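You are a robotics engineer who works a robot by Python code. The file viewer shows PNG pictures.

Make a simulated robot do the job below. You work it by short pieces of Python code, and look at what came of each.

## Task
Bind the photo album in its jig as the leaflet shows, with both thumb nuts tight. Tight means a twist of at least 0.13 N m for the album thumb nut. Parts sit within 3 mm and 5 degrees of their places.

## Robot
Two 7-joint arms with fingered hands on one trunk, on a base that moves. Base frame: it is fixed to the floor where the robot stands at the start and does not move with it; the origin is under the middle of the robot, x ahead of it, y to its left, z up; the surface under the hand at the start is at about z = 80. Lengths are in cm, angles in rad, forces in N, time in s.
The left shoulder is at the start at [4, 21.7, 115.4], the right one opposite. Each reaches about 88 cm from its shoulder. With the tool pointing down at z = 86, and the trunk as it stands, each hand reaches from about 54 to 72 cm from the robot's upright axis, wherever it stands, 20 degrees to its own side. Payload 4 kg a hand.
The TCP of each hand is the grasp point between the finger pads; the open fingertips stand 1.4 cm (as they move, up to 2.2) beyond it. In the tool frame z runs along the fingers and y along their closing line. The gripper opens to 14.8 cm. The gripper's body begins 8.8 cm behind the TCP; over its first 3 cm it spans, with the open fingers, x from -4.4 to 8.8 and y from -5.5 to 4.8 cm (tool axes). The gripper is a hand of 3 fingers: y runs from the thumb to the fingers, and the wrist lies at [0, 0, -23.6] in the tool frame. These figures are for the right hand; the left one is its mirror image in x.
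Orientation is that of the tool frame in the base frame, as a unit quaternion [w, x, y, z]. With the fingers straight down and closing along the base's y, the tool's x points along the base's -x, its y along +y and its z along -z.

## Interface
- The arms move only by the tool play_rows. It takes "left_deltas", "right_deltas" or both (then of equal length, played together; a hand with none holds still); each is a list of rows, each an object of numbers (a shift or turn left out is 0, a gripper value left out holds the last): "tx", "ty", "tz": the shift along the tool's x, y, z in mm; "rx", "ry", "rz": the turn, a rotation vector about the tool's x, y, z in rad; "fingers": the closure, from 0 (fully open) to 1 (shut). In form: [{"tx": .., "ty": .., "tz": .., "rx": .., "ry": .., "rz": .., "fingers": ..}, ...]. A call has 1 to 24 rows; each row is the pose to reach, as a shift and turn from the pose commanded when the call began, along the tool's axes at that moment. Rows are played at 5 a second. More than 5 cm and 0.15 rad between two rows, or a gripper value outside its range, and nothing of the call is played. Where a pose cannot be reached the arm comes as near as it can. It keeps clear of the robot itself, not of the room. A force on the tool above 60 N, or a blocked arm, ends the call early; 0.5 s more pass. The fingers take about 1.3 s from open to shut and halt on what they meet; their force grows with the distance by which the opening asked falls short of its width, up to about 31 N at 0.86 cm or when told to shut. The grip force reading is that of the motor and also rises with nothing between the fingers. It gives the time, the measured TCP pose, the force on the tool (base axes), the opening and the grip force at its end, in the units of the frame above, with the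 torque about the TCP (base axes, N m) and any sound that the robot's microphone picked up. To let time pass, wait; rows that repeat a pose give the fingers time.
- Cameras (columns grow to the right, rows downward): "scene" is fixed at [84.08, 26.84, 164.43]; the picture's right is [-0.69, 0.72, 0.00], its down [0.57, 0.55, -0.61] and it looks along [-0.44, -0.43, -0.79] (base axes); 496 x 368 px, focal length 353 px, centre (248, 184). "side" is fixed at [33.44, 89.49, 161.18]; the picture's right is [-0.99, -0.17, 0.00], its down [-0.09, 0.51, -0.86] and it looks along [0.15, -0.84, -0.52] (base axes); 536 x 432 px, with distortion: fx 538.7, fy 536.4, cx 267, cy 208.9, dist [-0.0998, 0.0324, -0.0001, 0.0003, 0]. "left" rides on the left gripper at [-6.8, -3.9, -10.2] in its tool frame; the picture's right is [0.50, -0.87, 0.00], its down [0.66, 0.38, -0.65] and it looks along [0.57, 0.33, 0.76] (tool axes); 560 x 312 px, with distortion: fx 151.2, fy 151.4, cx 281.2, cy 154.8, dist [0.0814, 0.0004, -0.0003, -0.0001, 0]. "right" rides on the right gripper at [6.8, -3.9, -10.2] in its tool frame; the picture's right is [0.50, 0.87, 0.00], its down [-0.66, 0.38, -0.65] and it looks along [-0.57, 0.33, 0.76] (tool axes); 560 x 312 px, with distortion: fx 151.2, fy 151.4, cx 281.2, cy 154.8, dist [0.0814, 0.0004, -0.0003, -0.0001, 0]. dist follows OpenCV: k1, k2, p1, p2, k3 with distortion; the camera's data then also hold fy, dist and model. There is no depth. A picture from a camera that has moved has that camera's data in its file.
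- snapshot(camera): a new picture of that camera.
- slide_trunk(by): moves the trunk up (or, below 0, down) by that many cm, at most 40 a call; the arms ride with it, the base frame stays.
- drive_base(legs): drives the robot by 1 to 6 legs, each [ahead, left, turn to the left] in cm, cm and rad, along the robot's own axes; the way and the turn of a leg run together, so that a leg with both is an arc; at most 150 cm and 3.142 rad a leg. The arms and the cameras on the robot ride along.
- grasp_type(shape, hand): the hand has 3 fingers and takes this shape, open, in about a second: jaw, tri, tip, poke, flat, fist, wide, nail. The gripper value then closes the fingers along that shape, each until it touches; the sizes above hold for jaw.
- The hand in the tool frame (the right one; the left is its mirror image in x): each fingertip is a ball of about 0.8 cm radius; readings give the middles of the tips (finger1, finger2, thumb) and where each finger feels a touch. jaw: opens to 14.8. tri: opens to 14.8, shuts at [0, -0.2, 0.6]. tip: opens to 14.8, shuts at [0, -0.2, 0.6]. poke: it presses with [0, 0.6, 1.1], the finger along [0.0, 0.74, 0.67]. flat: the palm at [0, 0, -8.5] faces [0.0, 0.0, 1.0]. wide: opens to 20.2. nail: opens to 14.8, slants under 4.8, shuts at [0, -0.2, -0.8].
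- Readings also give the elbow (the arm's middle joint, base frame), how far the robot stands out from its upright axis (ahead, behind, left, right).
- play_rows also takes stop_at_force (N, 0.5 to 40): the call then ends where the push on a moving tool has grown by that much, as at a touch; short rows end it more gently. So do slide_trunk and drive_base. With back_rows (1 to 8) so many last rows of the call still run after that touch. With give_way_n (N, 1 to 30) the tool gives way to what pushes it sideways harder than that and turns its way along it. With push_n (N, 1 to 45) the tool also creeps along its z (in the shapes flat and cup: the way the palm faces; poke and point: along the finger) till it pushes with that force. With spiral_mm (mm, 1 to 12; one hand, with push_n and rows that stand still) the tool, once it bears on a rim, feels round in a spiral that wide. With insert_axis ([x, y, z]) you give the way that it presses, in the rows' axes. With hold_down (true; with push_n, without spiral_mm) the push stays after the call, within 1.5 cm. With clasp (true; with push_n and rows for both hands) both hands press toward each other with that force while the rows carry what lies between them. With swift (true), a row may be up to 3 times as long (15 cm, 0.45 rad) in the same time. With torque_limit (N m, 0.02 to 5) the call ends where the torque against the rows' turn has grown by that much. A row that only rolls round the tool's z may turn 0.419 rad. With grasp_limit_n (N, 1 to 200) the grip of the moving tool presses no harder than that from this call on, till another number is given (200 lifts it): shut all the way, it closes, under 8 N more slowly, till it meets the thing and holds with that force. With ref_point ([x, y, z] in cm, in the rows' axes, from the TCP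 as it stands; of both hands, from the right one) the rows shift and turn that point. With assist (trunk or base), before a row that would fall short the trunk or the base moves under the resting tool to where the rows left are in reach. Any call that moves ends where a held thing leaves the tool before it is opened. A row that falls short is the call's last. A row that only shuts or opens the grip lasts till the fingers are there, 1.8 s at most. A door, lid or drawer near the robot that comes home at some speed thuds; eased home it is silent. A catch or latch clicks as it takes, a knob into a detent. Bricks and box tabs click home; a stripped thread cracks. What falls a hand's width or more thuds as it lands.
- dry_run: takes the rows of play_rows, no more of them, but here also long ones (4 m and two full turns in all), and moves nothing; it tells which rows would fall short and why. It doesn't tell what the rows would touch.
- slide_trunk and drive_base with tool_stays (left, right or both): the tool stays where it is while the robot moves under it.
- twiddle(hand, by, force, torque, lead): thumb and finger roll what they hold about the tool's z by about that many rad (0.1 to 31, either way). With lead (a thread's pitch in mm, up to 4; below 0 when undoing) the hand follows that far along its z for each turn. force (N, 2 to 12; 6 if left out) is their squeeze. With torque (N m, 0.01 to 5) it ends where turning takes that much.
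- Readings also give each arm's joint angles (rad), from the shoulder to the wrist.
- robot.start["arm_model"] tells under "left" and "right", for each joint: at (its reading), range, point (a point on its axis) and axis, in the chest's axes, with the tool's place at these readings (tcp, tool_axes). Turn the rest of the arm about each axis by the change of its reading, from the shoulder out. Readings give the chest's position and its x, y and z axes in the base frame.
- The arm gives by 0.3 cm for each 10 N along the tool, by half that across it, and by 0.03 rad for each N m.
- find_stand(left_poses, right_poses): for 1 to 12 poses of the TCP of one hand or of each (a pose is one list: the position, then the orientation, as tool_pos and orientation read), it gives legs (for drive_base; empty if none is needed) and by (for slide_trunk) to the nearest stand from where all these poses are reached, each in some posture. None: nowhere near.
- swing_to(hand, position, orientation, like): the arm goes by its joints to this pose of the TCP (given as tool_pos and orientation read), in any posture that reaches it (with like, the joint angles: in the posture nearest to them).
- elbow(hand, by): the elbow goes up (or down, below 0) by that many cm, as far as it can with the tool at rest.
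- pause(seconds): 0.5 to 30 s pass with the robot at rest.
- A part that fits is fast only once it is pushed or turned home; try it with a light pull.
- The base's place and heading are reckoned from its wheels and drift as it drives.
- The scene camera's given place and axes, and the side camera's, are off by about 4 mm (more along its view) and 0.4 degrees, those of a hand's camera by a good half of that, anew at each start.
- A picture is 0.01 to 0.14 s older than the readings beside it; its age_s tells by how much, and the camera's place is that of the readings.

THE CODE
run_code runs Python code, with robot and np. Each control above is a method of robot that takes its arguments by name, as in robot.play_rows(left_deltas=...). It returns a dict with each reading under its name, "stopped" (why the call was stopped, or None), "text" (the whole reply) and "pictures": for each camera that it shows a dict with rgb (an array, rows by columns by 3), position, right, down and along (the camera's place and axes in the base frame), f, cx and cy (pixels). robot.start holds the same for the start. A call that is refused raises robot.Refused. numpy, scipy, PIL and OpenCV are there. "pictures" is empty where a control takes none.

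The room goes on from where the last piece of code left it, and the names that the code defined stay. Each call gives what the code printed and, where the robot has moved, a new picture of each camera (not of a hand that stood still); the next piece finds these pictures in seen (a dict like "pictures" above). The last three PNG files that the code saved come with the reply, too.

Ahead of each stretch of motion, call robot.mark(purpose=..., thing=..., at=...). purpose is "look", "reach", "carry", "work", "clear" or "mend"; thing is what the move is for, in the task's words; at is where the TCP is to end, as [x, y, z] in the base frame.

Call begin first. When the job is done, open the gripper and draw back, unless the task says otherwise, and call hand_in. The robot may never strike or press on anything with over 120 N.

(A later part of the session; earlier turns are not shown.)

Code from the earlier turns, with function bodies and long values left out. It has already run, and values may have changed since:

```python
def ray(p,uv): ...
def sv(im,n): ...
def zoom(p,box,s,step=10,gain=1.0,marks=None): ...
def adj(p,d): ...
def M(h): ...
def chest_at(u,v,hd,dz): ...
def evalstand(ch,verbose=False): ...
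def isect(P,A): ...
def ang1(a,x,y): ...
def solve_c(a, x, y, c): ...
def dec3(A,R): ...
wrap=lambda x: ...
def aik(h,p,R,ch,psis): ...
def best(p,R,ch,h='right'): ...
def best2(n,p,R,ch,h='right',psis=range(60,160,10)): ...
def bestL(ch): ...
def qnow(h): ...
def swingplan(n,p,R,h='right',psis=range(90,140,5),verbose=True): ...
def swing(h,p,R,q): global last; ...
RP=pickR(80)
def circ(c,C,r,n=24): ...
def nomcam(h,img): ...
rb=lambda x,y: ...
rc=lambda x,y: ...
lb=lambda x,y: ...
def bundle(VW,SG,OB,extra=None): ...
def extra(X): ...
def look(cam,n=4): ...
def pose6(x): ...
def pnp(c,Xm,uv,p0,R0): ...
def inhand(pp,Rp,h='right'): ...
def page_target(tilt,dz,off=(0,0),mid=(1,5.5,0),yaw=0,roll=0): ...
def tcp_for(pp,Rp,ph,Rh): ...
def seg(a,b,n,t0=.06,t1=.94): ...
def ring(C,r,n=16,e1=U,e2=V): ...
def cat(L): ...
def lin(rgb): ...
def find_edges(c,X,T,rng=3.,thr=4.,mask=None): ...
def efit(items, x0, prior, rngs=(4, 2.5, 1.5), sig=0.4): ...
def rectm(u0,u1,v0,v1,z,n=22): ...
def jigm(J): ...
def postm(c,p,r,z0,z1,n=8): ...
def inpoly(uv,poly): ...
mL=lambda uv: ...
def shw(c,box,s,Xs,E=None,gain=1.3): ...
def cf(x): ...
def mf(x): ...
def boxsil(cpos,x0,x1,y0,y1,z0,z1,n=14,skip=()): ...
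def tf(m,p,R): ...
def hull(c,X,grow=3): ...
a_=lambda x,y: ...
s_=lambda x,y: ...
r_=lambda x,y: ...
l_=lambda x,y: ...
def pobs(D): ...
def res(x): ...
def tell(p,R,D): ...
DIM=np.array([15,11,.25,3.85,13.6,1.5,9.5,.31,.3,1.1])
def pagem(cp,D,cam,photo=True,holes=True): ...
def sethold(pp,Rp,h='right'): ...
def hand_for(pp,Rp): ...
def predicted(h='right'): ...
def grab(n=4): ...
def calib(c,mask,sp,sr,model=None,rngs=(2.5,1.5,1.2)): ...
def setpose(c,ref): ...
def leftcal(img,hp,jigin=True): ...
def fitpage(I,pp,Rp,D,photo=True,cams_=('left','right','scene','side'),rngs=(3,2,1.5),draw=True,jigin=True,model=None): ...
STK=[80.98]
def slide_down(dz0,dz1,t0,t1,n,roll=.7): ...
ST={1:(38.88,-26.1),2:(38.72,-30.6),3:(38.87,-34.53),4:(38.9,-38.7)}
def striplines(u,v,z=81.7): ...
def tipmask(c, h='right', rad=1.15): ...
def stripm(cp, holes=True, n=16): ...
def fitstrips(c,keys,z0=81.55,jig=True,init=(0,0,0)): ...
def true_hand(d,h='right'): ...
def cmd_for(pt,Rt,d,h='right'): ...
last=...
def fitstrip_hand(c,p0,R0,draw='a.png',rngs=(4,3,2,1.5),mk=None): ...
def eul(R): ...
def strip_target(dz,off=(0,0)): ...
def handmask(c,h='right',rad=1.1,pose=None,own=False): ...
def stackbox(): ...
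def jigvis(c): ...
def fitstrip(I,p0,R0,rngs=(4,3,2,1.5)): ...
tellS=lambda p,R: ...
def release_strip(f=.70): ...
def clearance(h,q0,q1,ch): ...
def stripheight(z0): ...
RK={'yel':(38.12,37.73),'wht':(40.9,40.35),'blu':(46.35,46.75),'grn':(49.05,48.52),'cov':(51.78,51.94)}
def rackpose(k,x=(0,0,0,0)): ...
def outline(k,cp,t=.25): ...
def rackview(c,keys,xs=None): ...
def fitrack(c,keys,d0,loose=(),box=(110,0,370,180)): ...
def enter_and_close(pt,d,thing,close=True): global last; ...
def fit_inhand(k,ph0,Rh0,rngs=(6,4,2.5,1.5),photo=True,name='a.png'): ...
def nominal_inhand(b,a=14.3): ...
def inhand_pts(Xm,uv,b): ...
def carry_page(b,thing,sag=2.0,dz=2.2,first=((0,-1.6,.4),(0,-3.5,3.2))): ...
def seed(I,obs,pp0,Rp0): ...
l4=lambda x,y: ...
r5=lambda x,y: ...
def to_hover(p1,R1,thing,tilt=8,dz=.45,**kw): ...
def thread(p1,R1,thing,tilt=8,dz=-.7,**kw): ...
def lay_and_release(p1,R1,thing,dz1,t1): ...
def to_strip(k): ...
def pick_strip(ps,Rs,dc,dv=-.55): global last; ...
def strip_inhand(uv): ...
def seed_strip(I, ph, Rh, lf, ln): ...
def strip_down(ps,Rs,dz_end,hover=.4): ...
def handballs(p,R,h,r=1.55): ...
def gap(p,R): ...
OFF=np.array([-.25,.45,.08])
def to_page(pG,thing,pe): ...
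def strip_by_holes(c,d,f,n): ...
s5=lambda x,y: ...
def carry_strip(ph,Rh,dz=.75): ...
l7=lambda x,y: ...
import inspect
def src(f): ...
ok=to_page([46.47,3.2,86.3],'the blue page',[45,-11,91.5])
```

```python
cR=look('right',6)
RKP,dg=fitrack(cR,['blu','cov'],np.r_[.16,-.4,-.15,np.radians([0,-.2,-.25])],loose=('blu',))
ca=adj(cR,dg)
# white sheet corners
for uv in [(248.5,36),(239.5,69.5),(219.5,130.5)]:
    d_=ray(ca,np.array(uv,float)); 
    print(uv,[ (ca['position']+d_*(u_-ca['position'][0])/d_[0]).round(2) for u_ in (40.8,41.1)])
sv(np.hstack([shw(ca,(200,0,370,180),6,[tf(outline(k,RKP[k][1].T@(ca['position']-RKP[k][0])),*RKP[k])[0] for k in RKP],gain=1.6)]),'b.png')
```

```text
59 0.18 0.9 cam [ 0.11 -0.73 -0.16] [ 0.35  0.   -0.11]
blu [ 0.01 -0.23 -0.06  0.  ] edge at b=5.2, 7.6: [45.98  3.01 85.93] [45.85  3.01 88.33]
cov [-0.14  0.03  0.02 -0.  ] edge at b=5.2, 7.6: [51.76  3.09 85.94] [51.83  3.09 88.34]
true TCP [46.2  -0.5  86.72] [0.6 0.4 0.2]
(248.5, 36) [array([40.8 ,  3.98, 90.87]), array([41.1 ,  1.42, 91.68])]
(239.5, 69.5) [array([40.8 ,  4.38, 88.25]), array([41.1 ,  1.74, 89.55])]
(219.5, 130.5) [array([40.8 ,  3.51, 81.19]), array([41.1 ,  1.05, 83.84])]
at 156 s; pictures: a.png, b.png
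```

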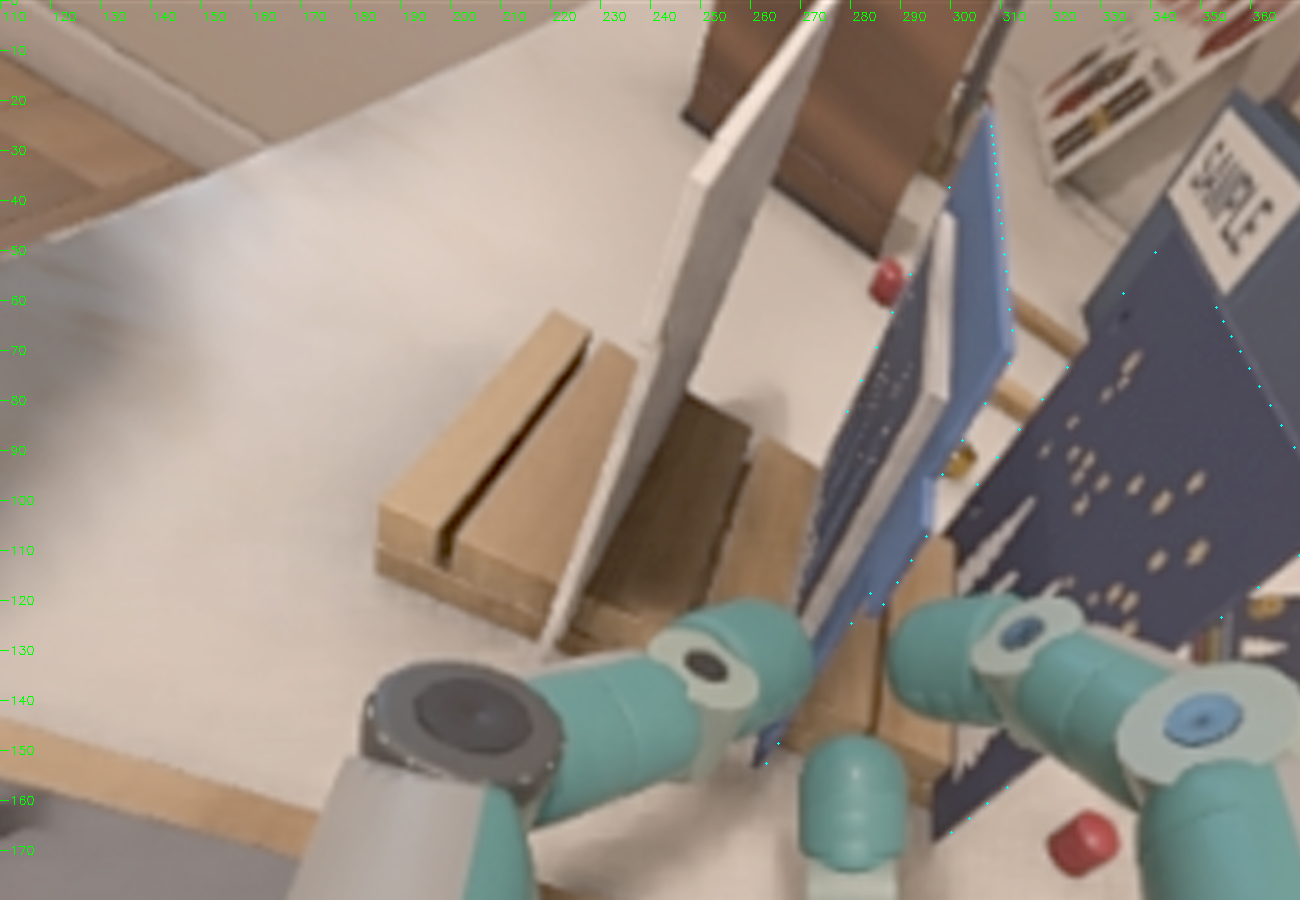

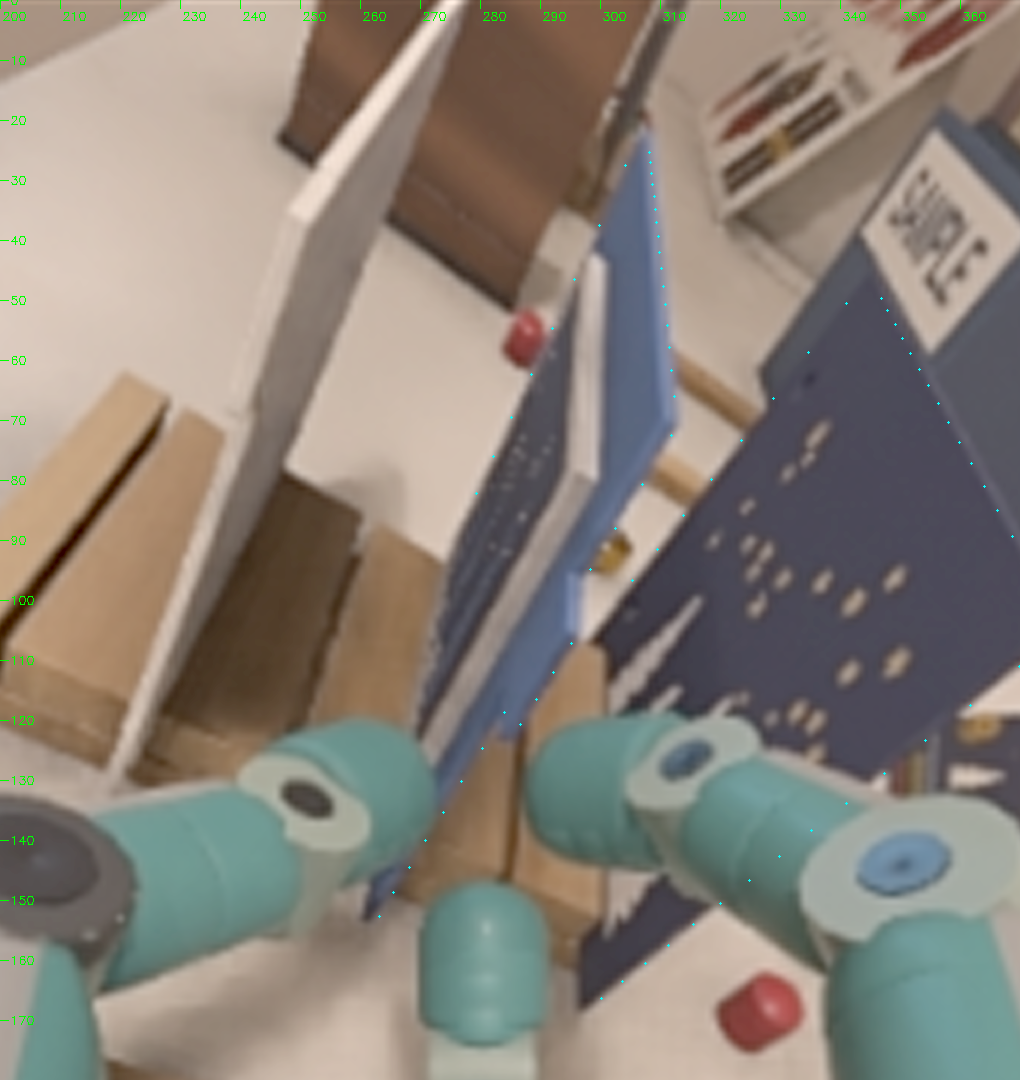

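```python
dg=np.r_[.15,-.58,-.16,np.radians([.2,0,-.16])]
ok=enter_and_close([46.41,3.2,86.3],dg,'the blue page')
```

```text
right t 157.7 stopped None p [46.17  3.55 86.36] F [ 0.6  0.2 -1.3] T [-0.01 -0.04  0.01] w 1.67 grip 0.0 q [1.337, 0.639, -2.019, 1.335, -2.477, -0.808, -0.564]
    right joints allow a turn about the tool's z of : [3.665, -2.618]
   err [-0.06 -0.21 -0.06] [-0.31 -0.27  0.27]
[[1.39, 0.76, 0.61], [-1.36, 0.82, 0.59], [0.01, -1.61, 0.62]]
right t 158.7 stopped None p [46.16  3.56 86.32] F [ 0.1  0.4 -0.6] T [-0.02  0.01  0.03] w 0.2 grip 30.4 q [1.335, 0.637, -2.019, 1.335, -2.477, -0.808, -0.564]
    left_mean force : [-0.08, -0.07, -0.13]
    right_mean force : [0.03, -0.07, 0.11]
    right_touch : [None, [-0.22, 0.2, 0.53], [0.04, -0.4, 0.6]]
    right joints allow a turn about the tool's z of : [3.665, -2.618]
[[0.62, 0.35, 0.54], [-0.63, 0.52, 0.48], [0.01, -0.72, 0.51]]
at 159 s; pictures: scene, right, side, a.png
```

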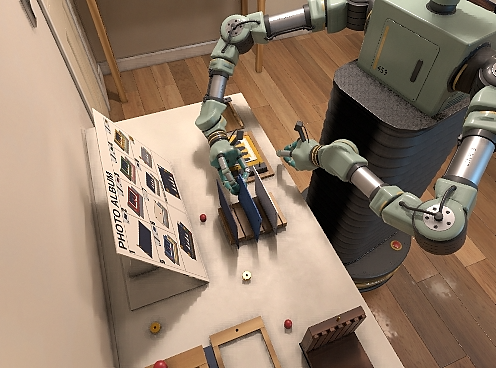

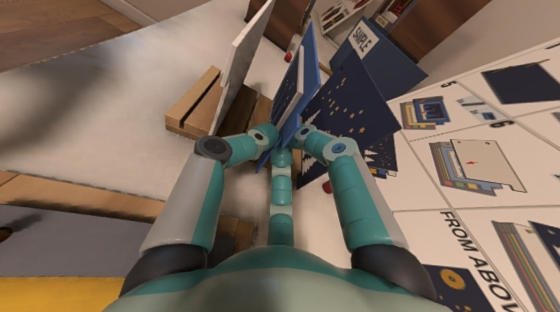

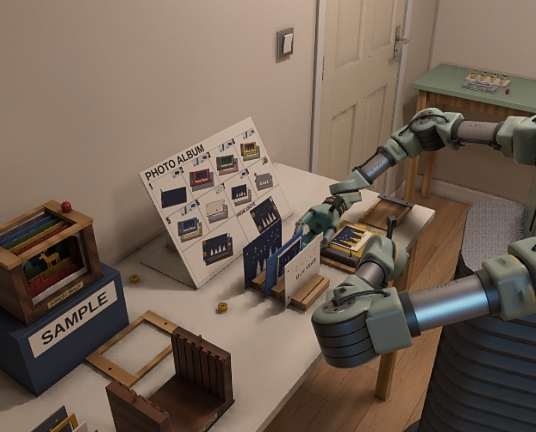

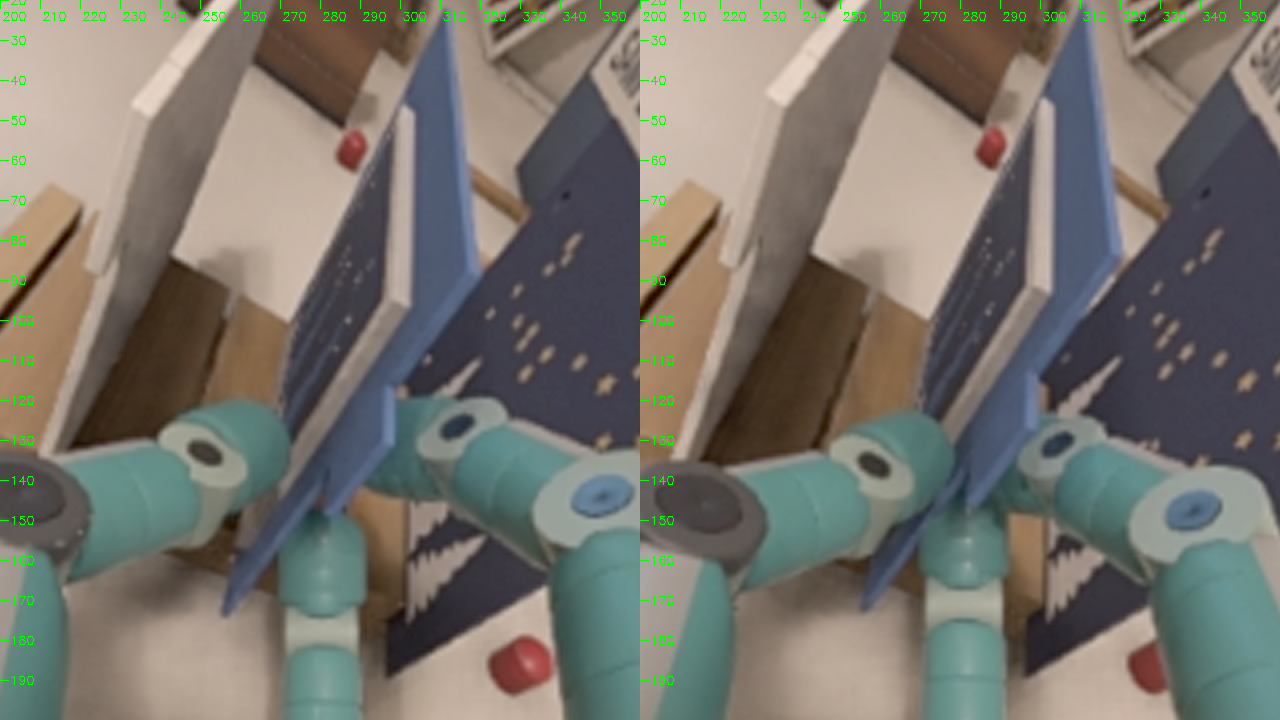

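```python
thing='the blue page'
ph,Rh=carry_page(5.3,thing,sag=6,dz=2.0)
I=grab(5); pr,Rr=M('right')
sv(zoom(I['right'],(200,0,370,210),5,gain=1.4),'a.png'); sv(zoom(I['left'],(0,0,290,180),4,gain=1.3),'b.png')
print(last['text'][:900])
```

```text
lowest page corner 86.0 24
dry: 24 every row is in reach
right t 164.0 stopped None p [ 39.55 -17.67  88.65] F [-0.2 -0.4  0. ] T [-0.04  0.01  0.  ] w 0.23 grip 30.9 q [1.499, 1.051, -2.32, 1.461, -2.386, -1.318, 1.093]
    right_touch : [None, None, [-0.01, -0.33, 0.43]]
    right joints allow a turn about the tool's z of : [1.92, -4.363]
   err [-0.04  0.11  0.06] [ 0.08 -0.09  0.2 ]
[[0.64, 0.5, 0.46], [-0.41, 0.49, 0.53], [-0.04, -0.64, 0.42]]
time_s: 164.0
left_tool_pos: [22.37, -16.17, 84.06]
left_orientation: [0.183, 0.501, 0.748, -0.395]
left_ft_force: [-0.4, 0.0, -0.4]
left_torque: [-0.01, -0.02, 0.02]
left_width: 1.12
left_finger_force: 0.1
left_shape: jaw
left_fingertips: [[-1.09, 0.69, 0.56], [1.09, 0.65, 0.61], [-0.07, -1.29, 0.58]]
left_joint angles: [1.236, 0.492, -1.754, 2.112, -2.433, 0.653, -0.867]
left_elbow: [30.89, 29.24, 103.91]
right_tool_pos: [28.51, -32.61, 88.65]
right_orientation: [-0.653, 0.736, -0.136, 0.116]
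right_ft_force: [-0.4, -0.3, 0.0]
right_torque: [-0.03, 0.02, 0.0]
right_width: 0.23
right_finger_force: 30.9
right_shape: jaw
right_fingertips: [[0.64, 0.5, 0.46], [-0.41, 0.49, 0.53], [-0.04, -0.64, 0.42]]
right_touch: [-, -, [-0.01, -0.33, 0.43]]
right_joint angles: [1.499, 1.051, -2.32, 1.461, -2.386, -1.318, 1.093]
right_elbow: [0.17, -54.62, 111.95]
right joints allow a turn about the tool's
at 164 s; pictures: scene, right, side, a.png, b.png
```

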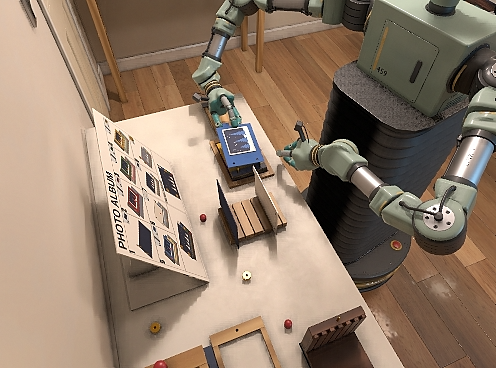

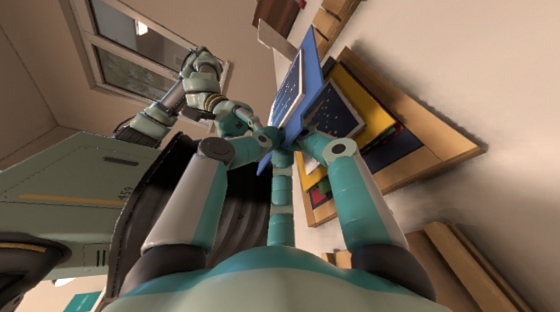

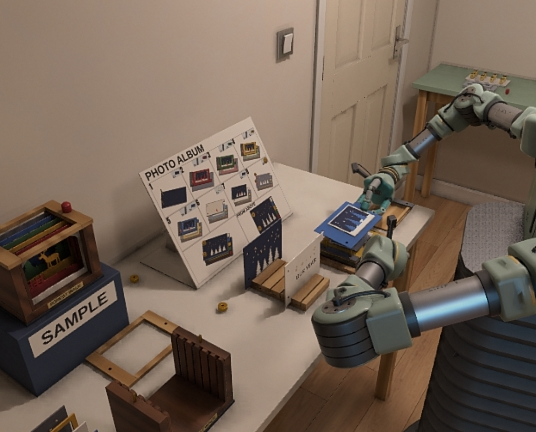

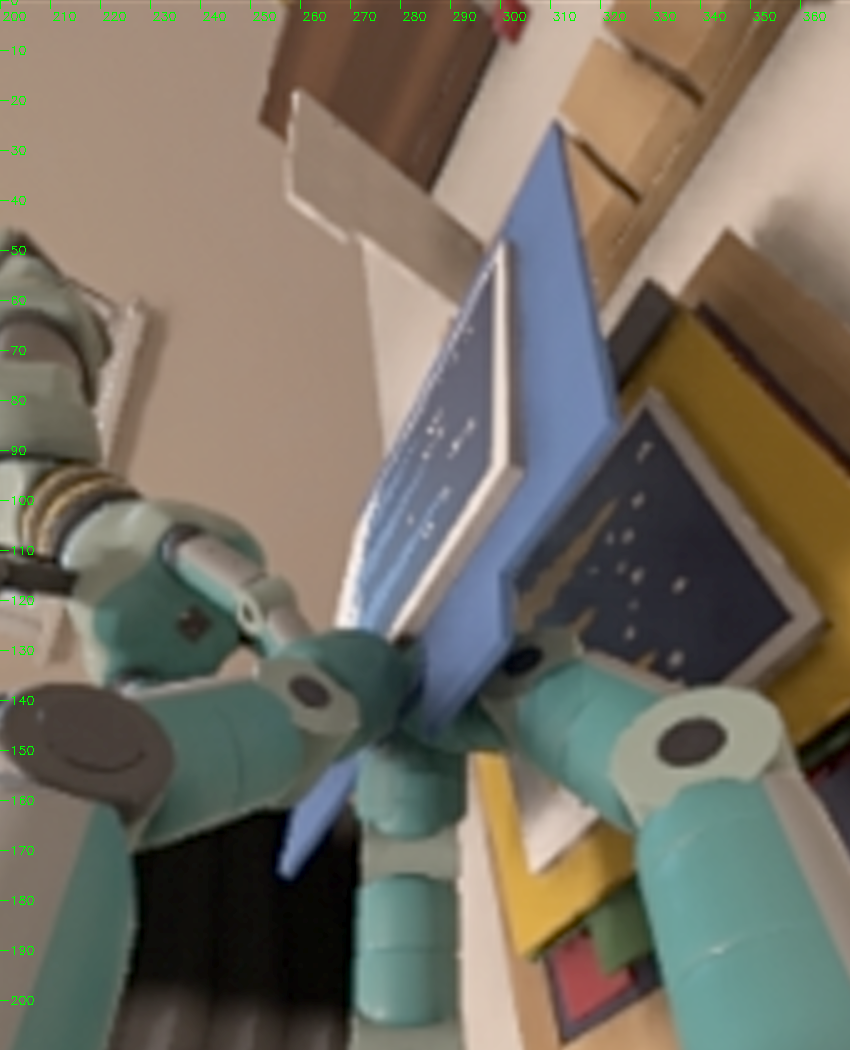

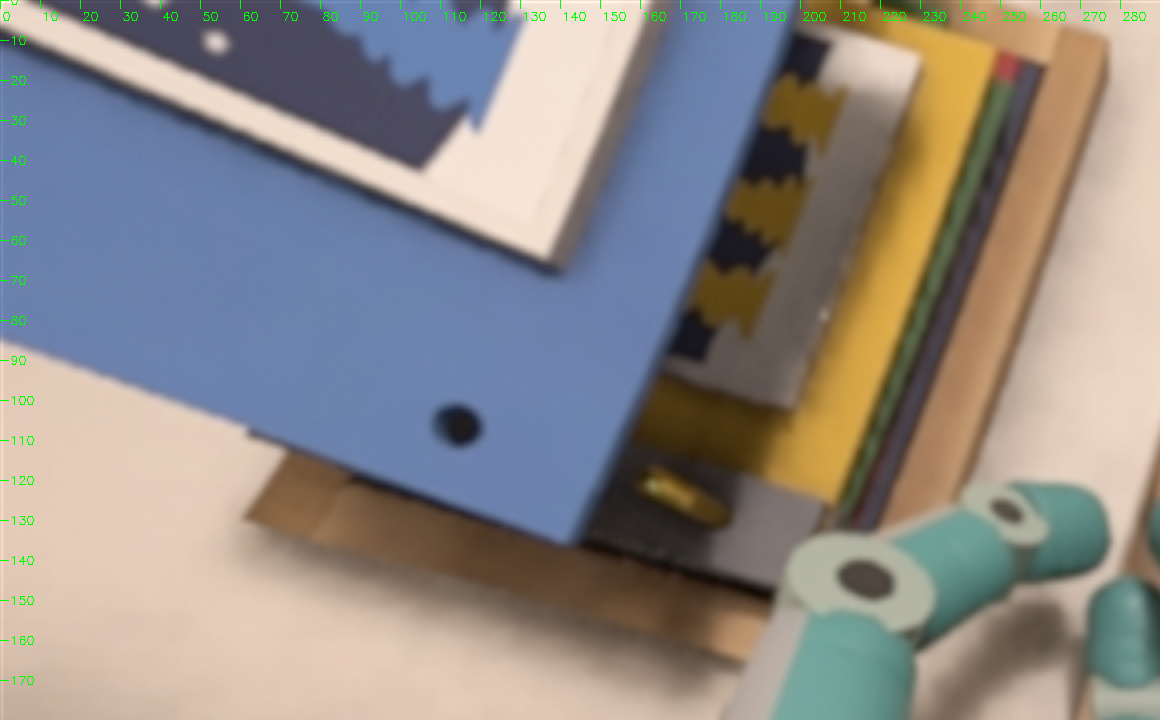

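```python
p1,R1=seed(I,{'left':[((1.1,2,.125),l4(457,425)),((0,0,.125),l4(568,545)),((3.85,1.5,.435),l4(552,262))],'right':[((0,11,0),r5(557,122)),((15,11,-.1),r5(617,420)),((3.85,9.5,.4),r5(500,240)),((13.6,9.5,.4),r5(505,460)),((15,0,0),r5(285,875))]},pr+Rr@ph,Rr@Rh)
tell(p1,R1,DIM)
p1,R1,C=fitpage(I,p1,R1,DIM)
```

```text
seed res [ 0.1  0.2  0.2 -0.1 -0.7 -0.1 -0.8  0.1 -0.2  0.5  0.8 -0.5  0.2 -0.4 -0.   0.2]
holes - tips (far, near): [[1.09, -0.09, 2.27], [1.1, 0.4, 1.8]] tilt 7.3 roll -3.9 yaw -4.2
left cal [0.01 0.04 0.06] [-0.   -0.02 -0.  ] 31 0.07 tips [[57.8, 88.1], [162.3, 119.5]]
fit n 286 med 0.2 inl 0.82 dR [ 0.31 -0.46 -0.09] [0.21 1.08 0.57]
holes - tips (far, near): [[1.11, -0.14, 2.12], [1.11, 0.4, 1.83]] tilt 7.3 roll -2.3 yaw -4.6
at 164 s; pictures: a.png
```

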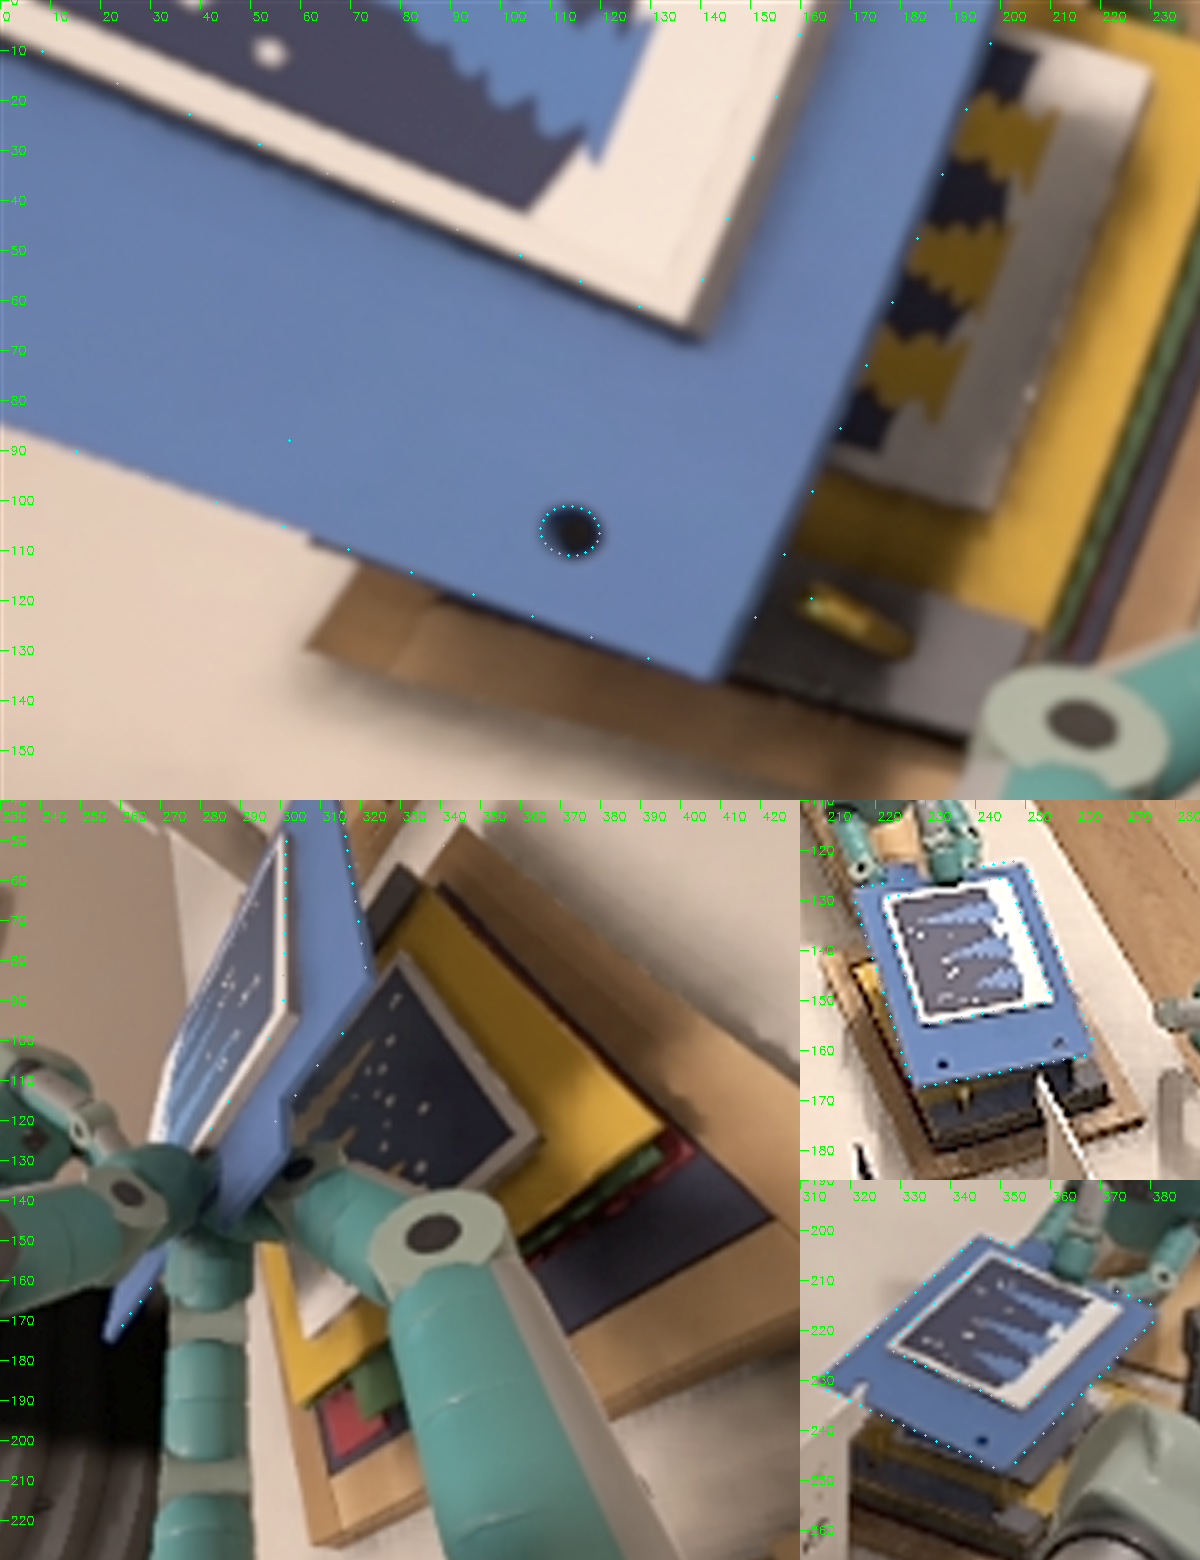

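```python
p1,R1,C=to_hover(p1,R1,thing)
```

```text
right t 165.7 stopped None p [ 39.59 -18.11  87.26] F [ 0.8  0.2 -0.3] T [-0.04  0.    0.01] w 0.23 grip 31.1 q [1.456, 0.986, -2.316, 1.335, -2.365, -1.468, 1.201]
    right_touch : [None, None, [0.02, -0.36, 0.43]]
    right joints allow a turn about the tool's z of : [1.745, -4.538]
   err [ 0.01 -0.26 -0.04] [ 0.22  0.   -0.28]
holes - tips (far, near): [[0.08, -0.26, 0.46], [0.06, -0.25, 0.46]] tilt 7.8 roll 0.0 yaw -0.3
left cal [0.01 0.02 0.03] [-0.02 -0.    0.03] 34 0.11 tips [[57.0, 87.9], [161.9, 119.6]]
fit n 316 med 0.24 inl 0.82 dR [ 0.33 -0.69 -0.02] [ 0.38  1.71 -0.54]
holes - tips (far, near): [[0.08, -0.1, 0.48], [0.06, -0.08, 0.59]] tilt 7.8 roll 0.9 yaw -0.3
at 166 s; pictures: scene, right, side, a.png
```

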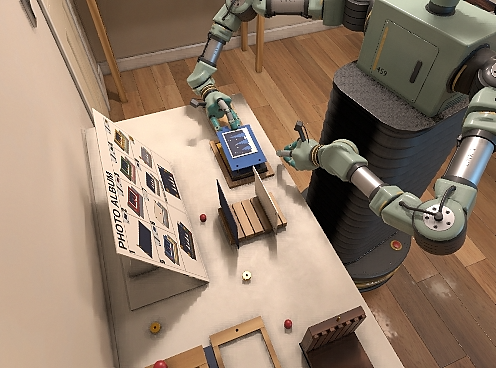

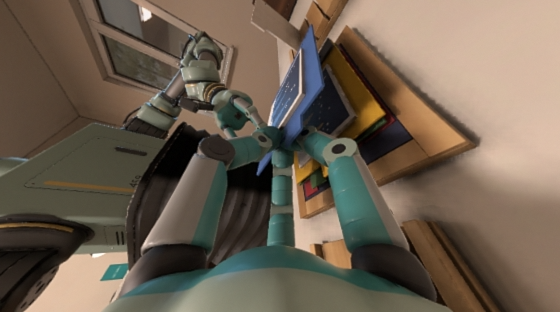

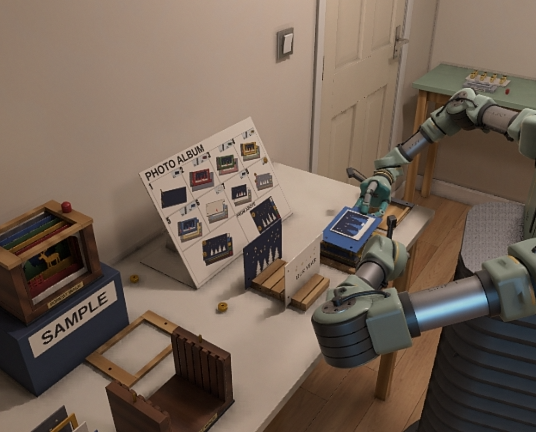

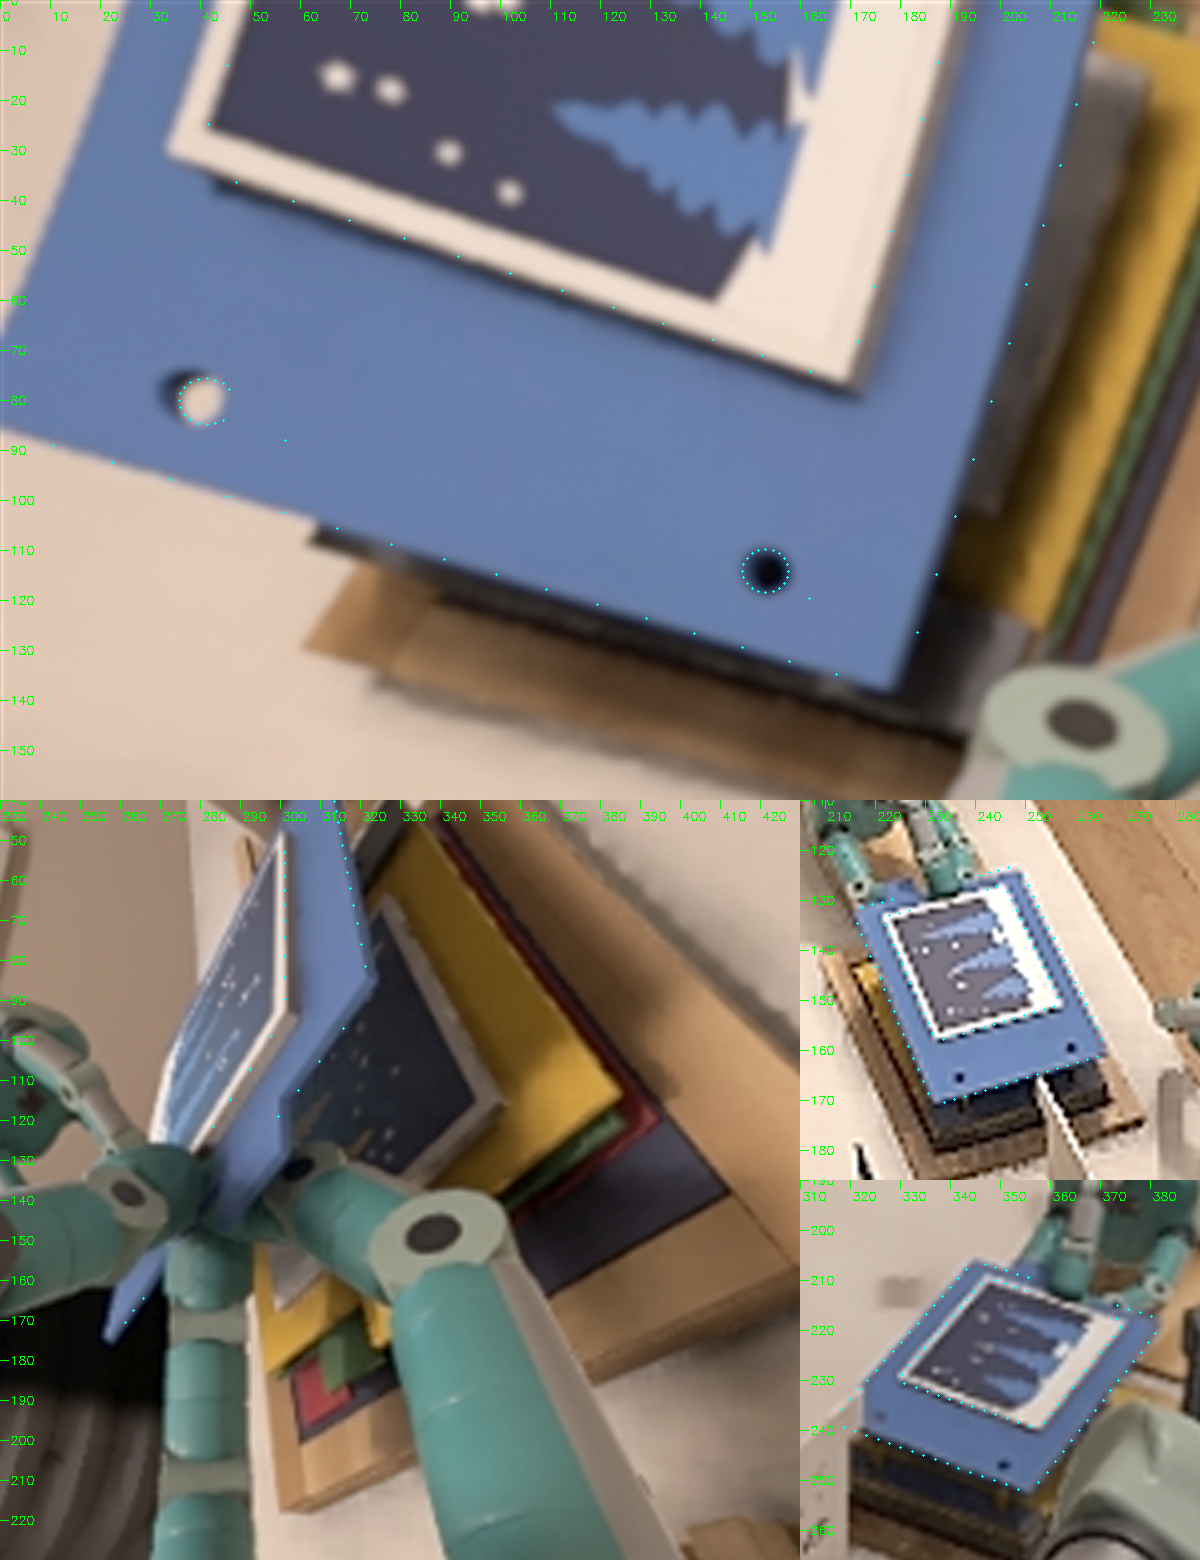

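```python
I=grab(6)
l5=lambda x,y:(x/5,y/5)
obs={'left':[((1.1,2,.125),l5(766,570)),((1.1,9,.125),l5(187,394)),((0,0,.125),l5(887,688)),((3.85,1.5,.435),l5(847,384)),((3.85,9.5,.435),l5(166,151))],'right':[((0,11,0),r5(557,122)),((15,11,-.1),r5(617,420)),((3.85,9.5,.4),r5(500,240)),((13.6,9.5,.4),r5(505,460)),((15,0,0),r5(285,875))]}
pa,Ra=seed(I,obs,p1,R1); tell(pa,Ra,DIM)
p1,R1,C=fitpage(I,pa,Ra,DIM,rngs=(1.5,1.3))
```

```text
seed res [ 0.3 -0.  -0.3 -0.4  0.1 -0.2 -0.   0.2  0.   0.5 -0.2  0.2 -0.1  0.4  1.1 -0.4  0.2 -0.5 -0.5  0.1]
holes - tips (far, near): [[0.22, -0.11, 0.56], [0.2, -0.12, 0.43]] tilt 8.2 roll -1.1 yaw -0.0
left cal [0.01 0.03 0.03] [-0.02  0.    0.02] 34 0.09 tips [[57.1, 87.9], [162.0, 119.5]]
fit n 311 med 0.18 inl 0.87 dR [-0.02  0.02 -0.1 ] [ 0.09  0.88 -0.03]
holes - tips (far, near): [[0.11, -0.08, 0.6], [0.08, -0.07, 0.59]] tilt 7.8 roll -0.1 yaw -0.2
at 166 s; pictures: a.png
```

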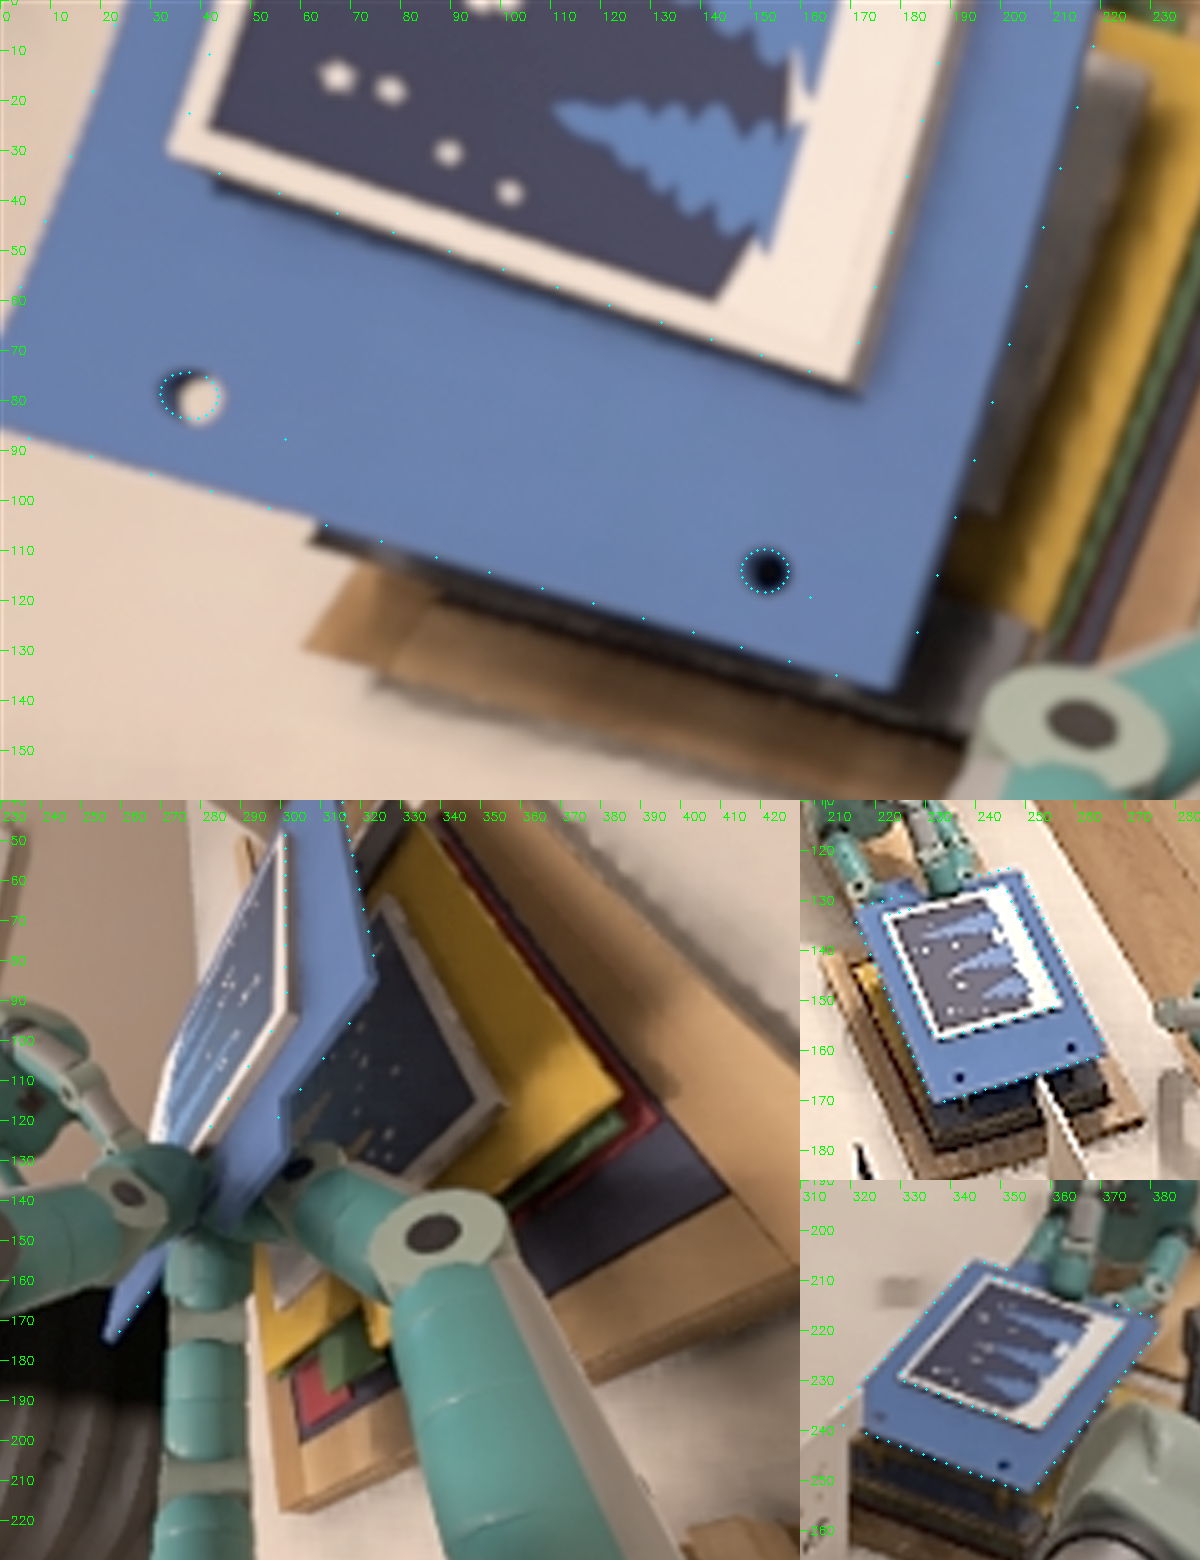

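```python
p1,R1,C=thread(p1+[.04,.02,0],R1,thing)
```

```text
right t 167.3 stopped None p [ 39.68 -17.82  86.47] F [ 0.4 -0.7  0. ] T [-0.    0.01  0.02] w 0.23 grip 30.3 q [1.45, 0.972, -2.325, 1.323, -2.377, -1.457, 1.199]
    right_touch : [None, None, [0.06, -0.36, 0.54]]
    right joints allow a turn about the tool's z of : [1.745, -4.538]
   err [0.18 0.21 0.21] [-0.14  0.04  0.14]
holes - tips (far, near): [[0.16, 0.22, -0.53], [0.14, 0.19, -0.52]] tilt 9.1 roll 0.0 yaw 0.1
left cal [0.01 0.03 0.04] [ 0.   -0.02 -0.01] 33 0.09 tips [[57.4, 88.1], [162.1, 119.6]]
fit n 324 med 0.23 inl 0.82 dR [ 0.29 -0.83  0.03] [ 0.12  1.32 -0.03]
holes - tips (far, near): [[0.04, 0.03, -0.62], [0.02, 0.02, -0.58]] tilt 8.8 roll 0.3 yaw -0.0
at 167 s; pictures: scene, right, side, a.png
```

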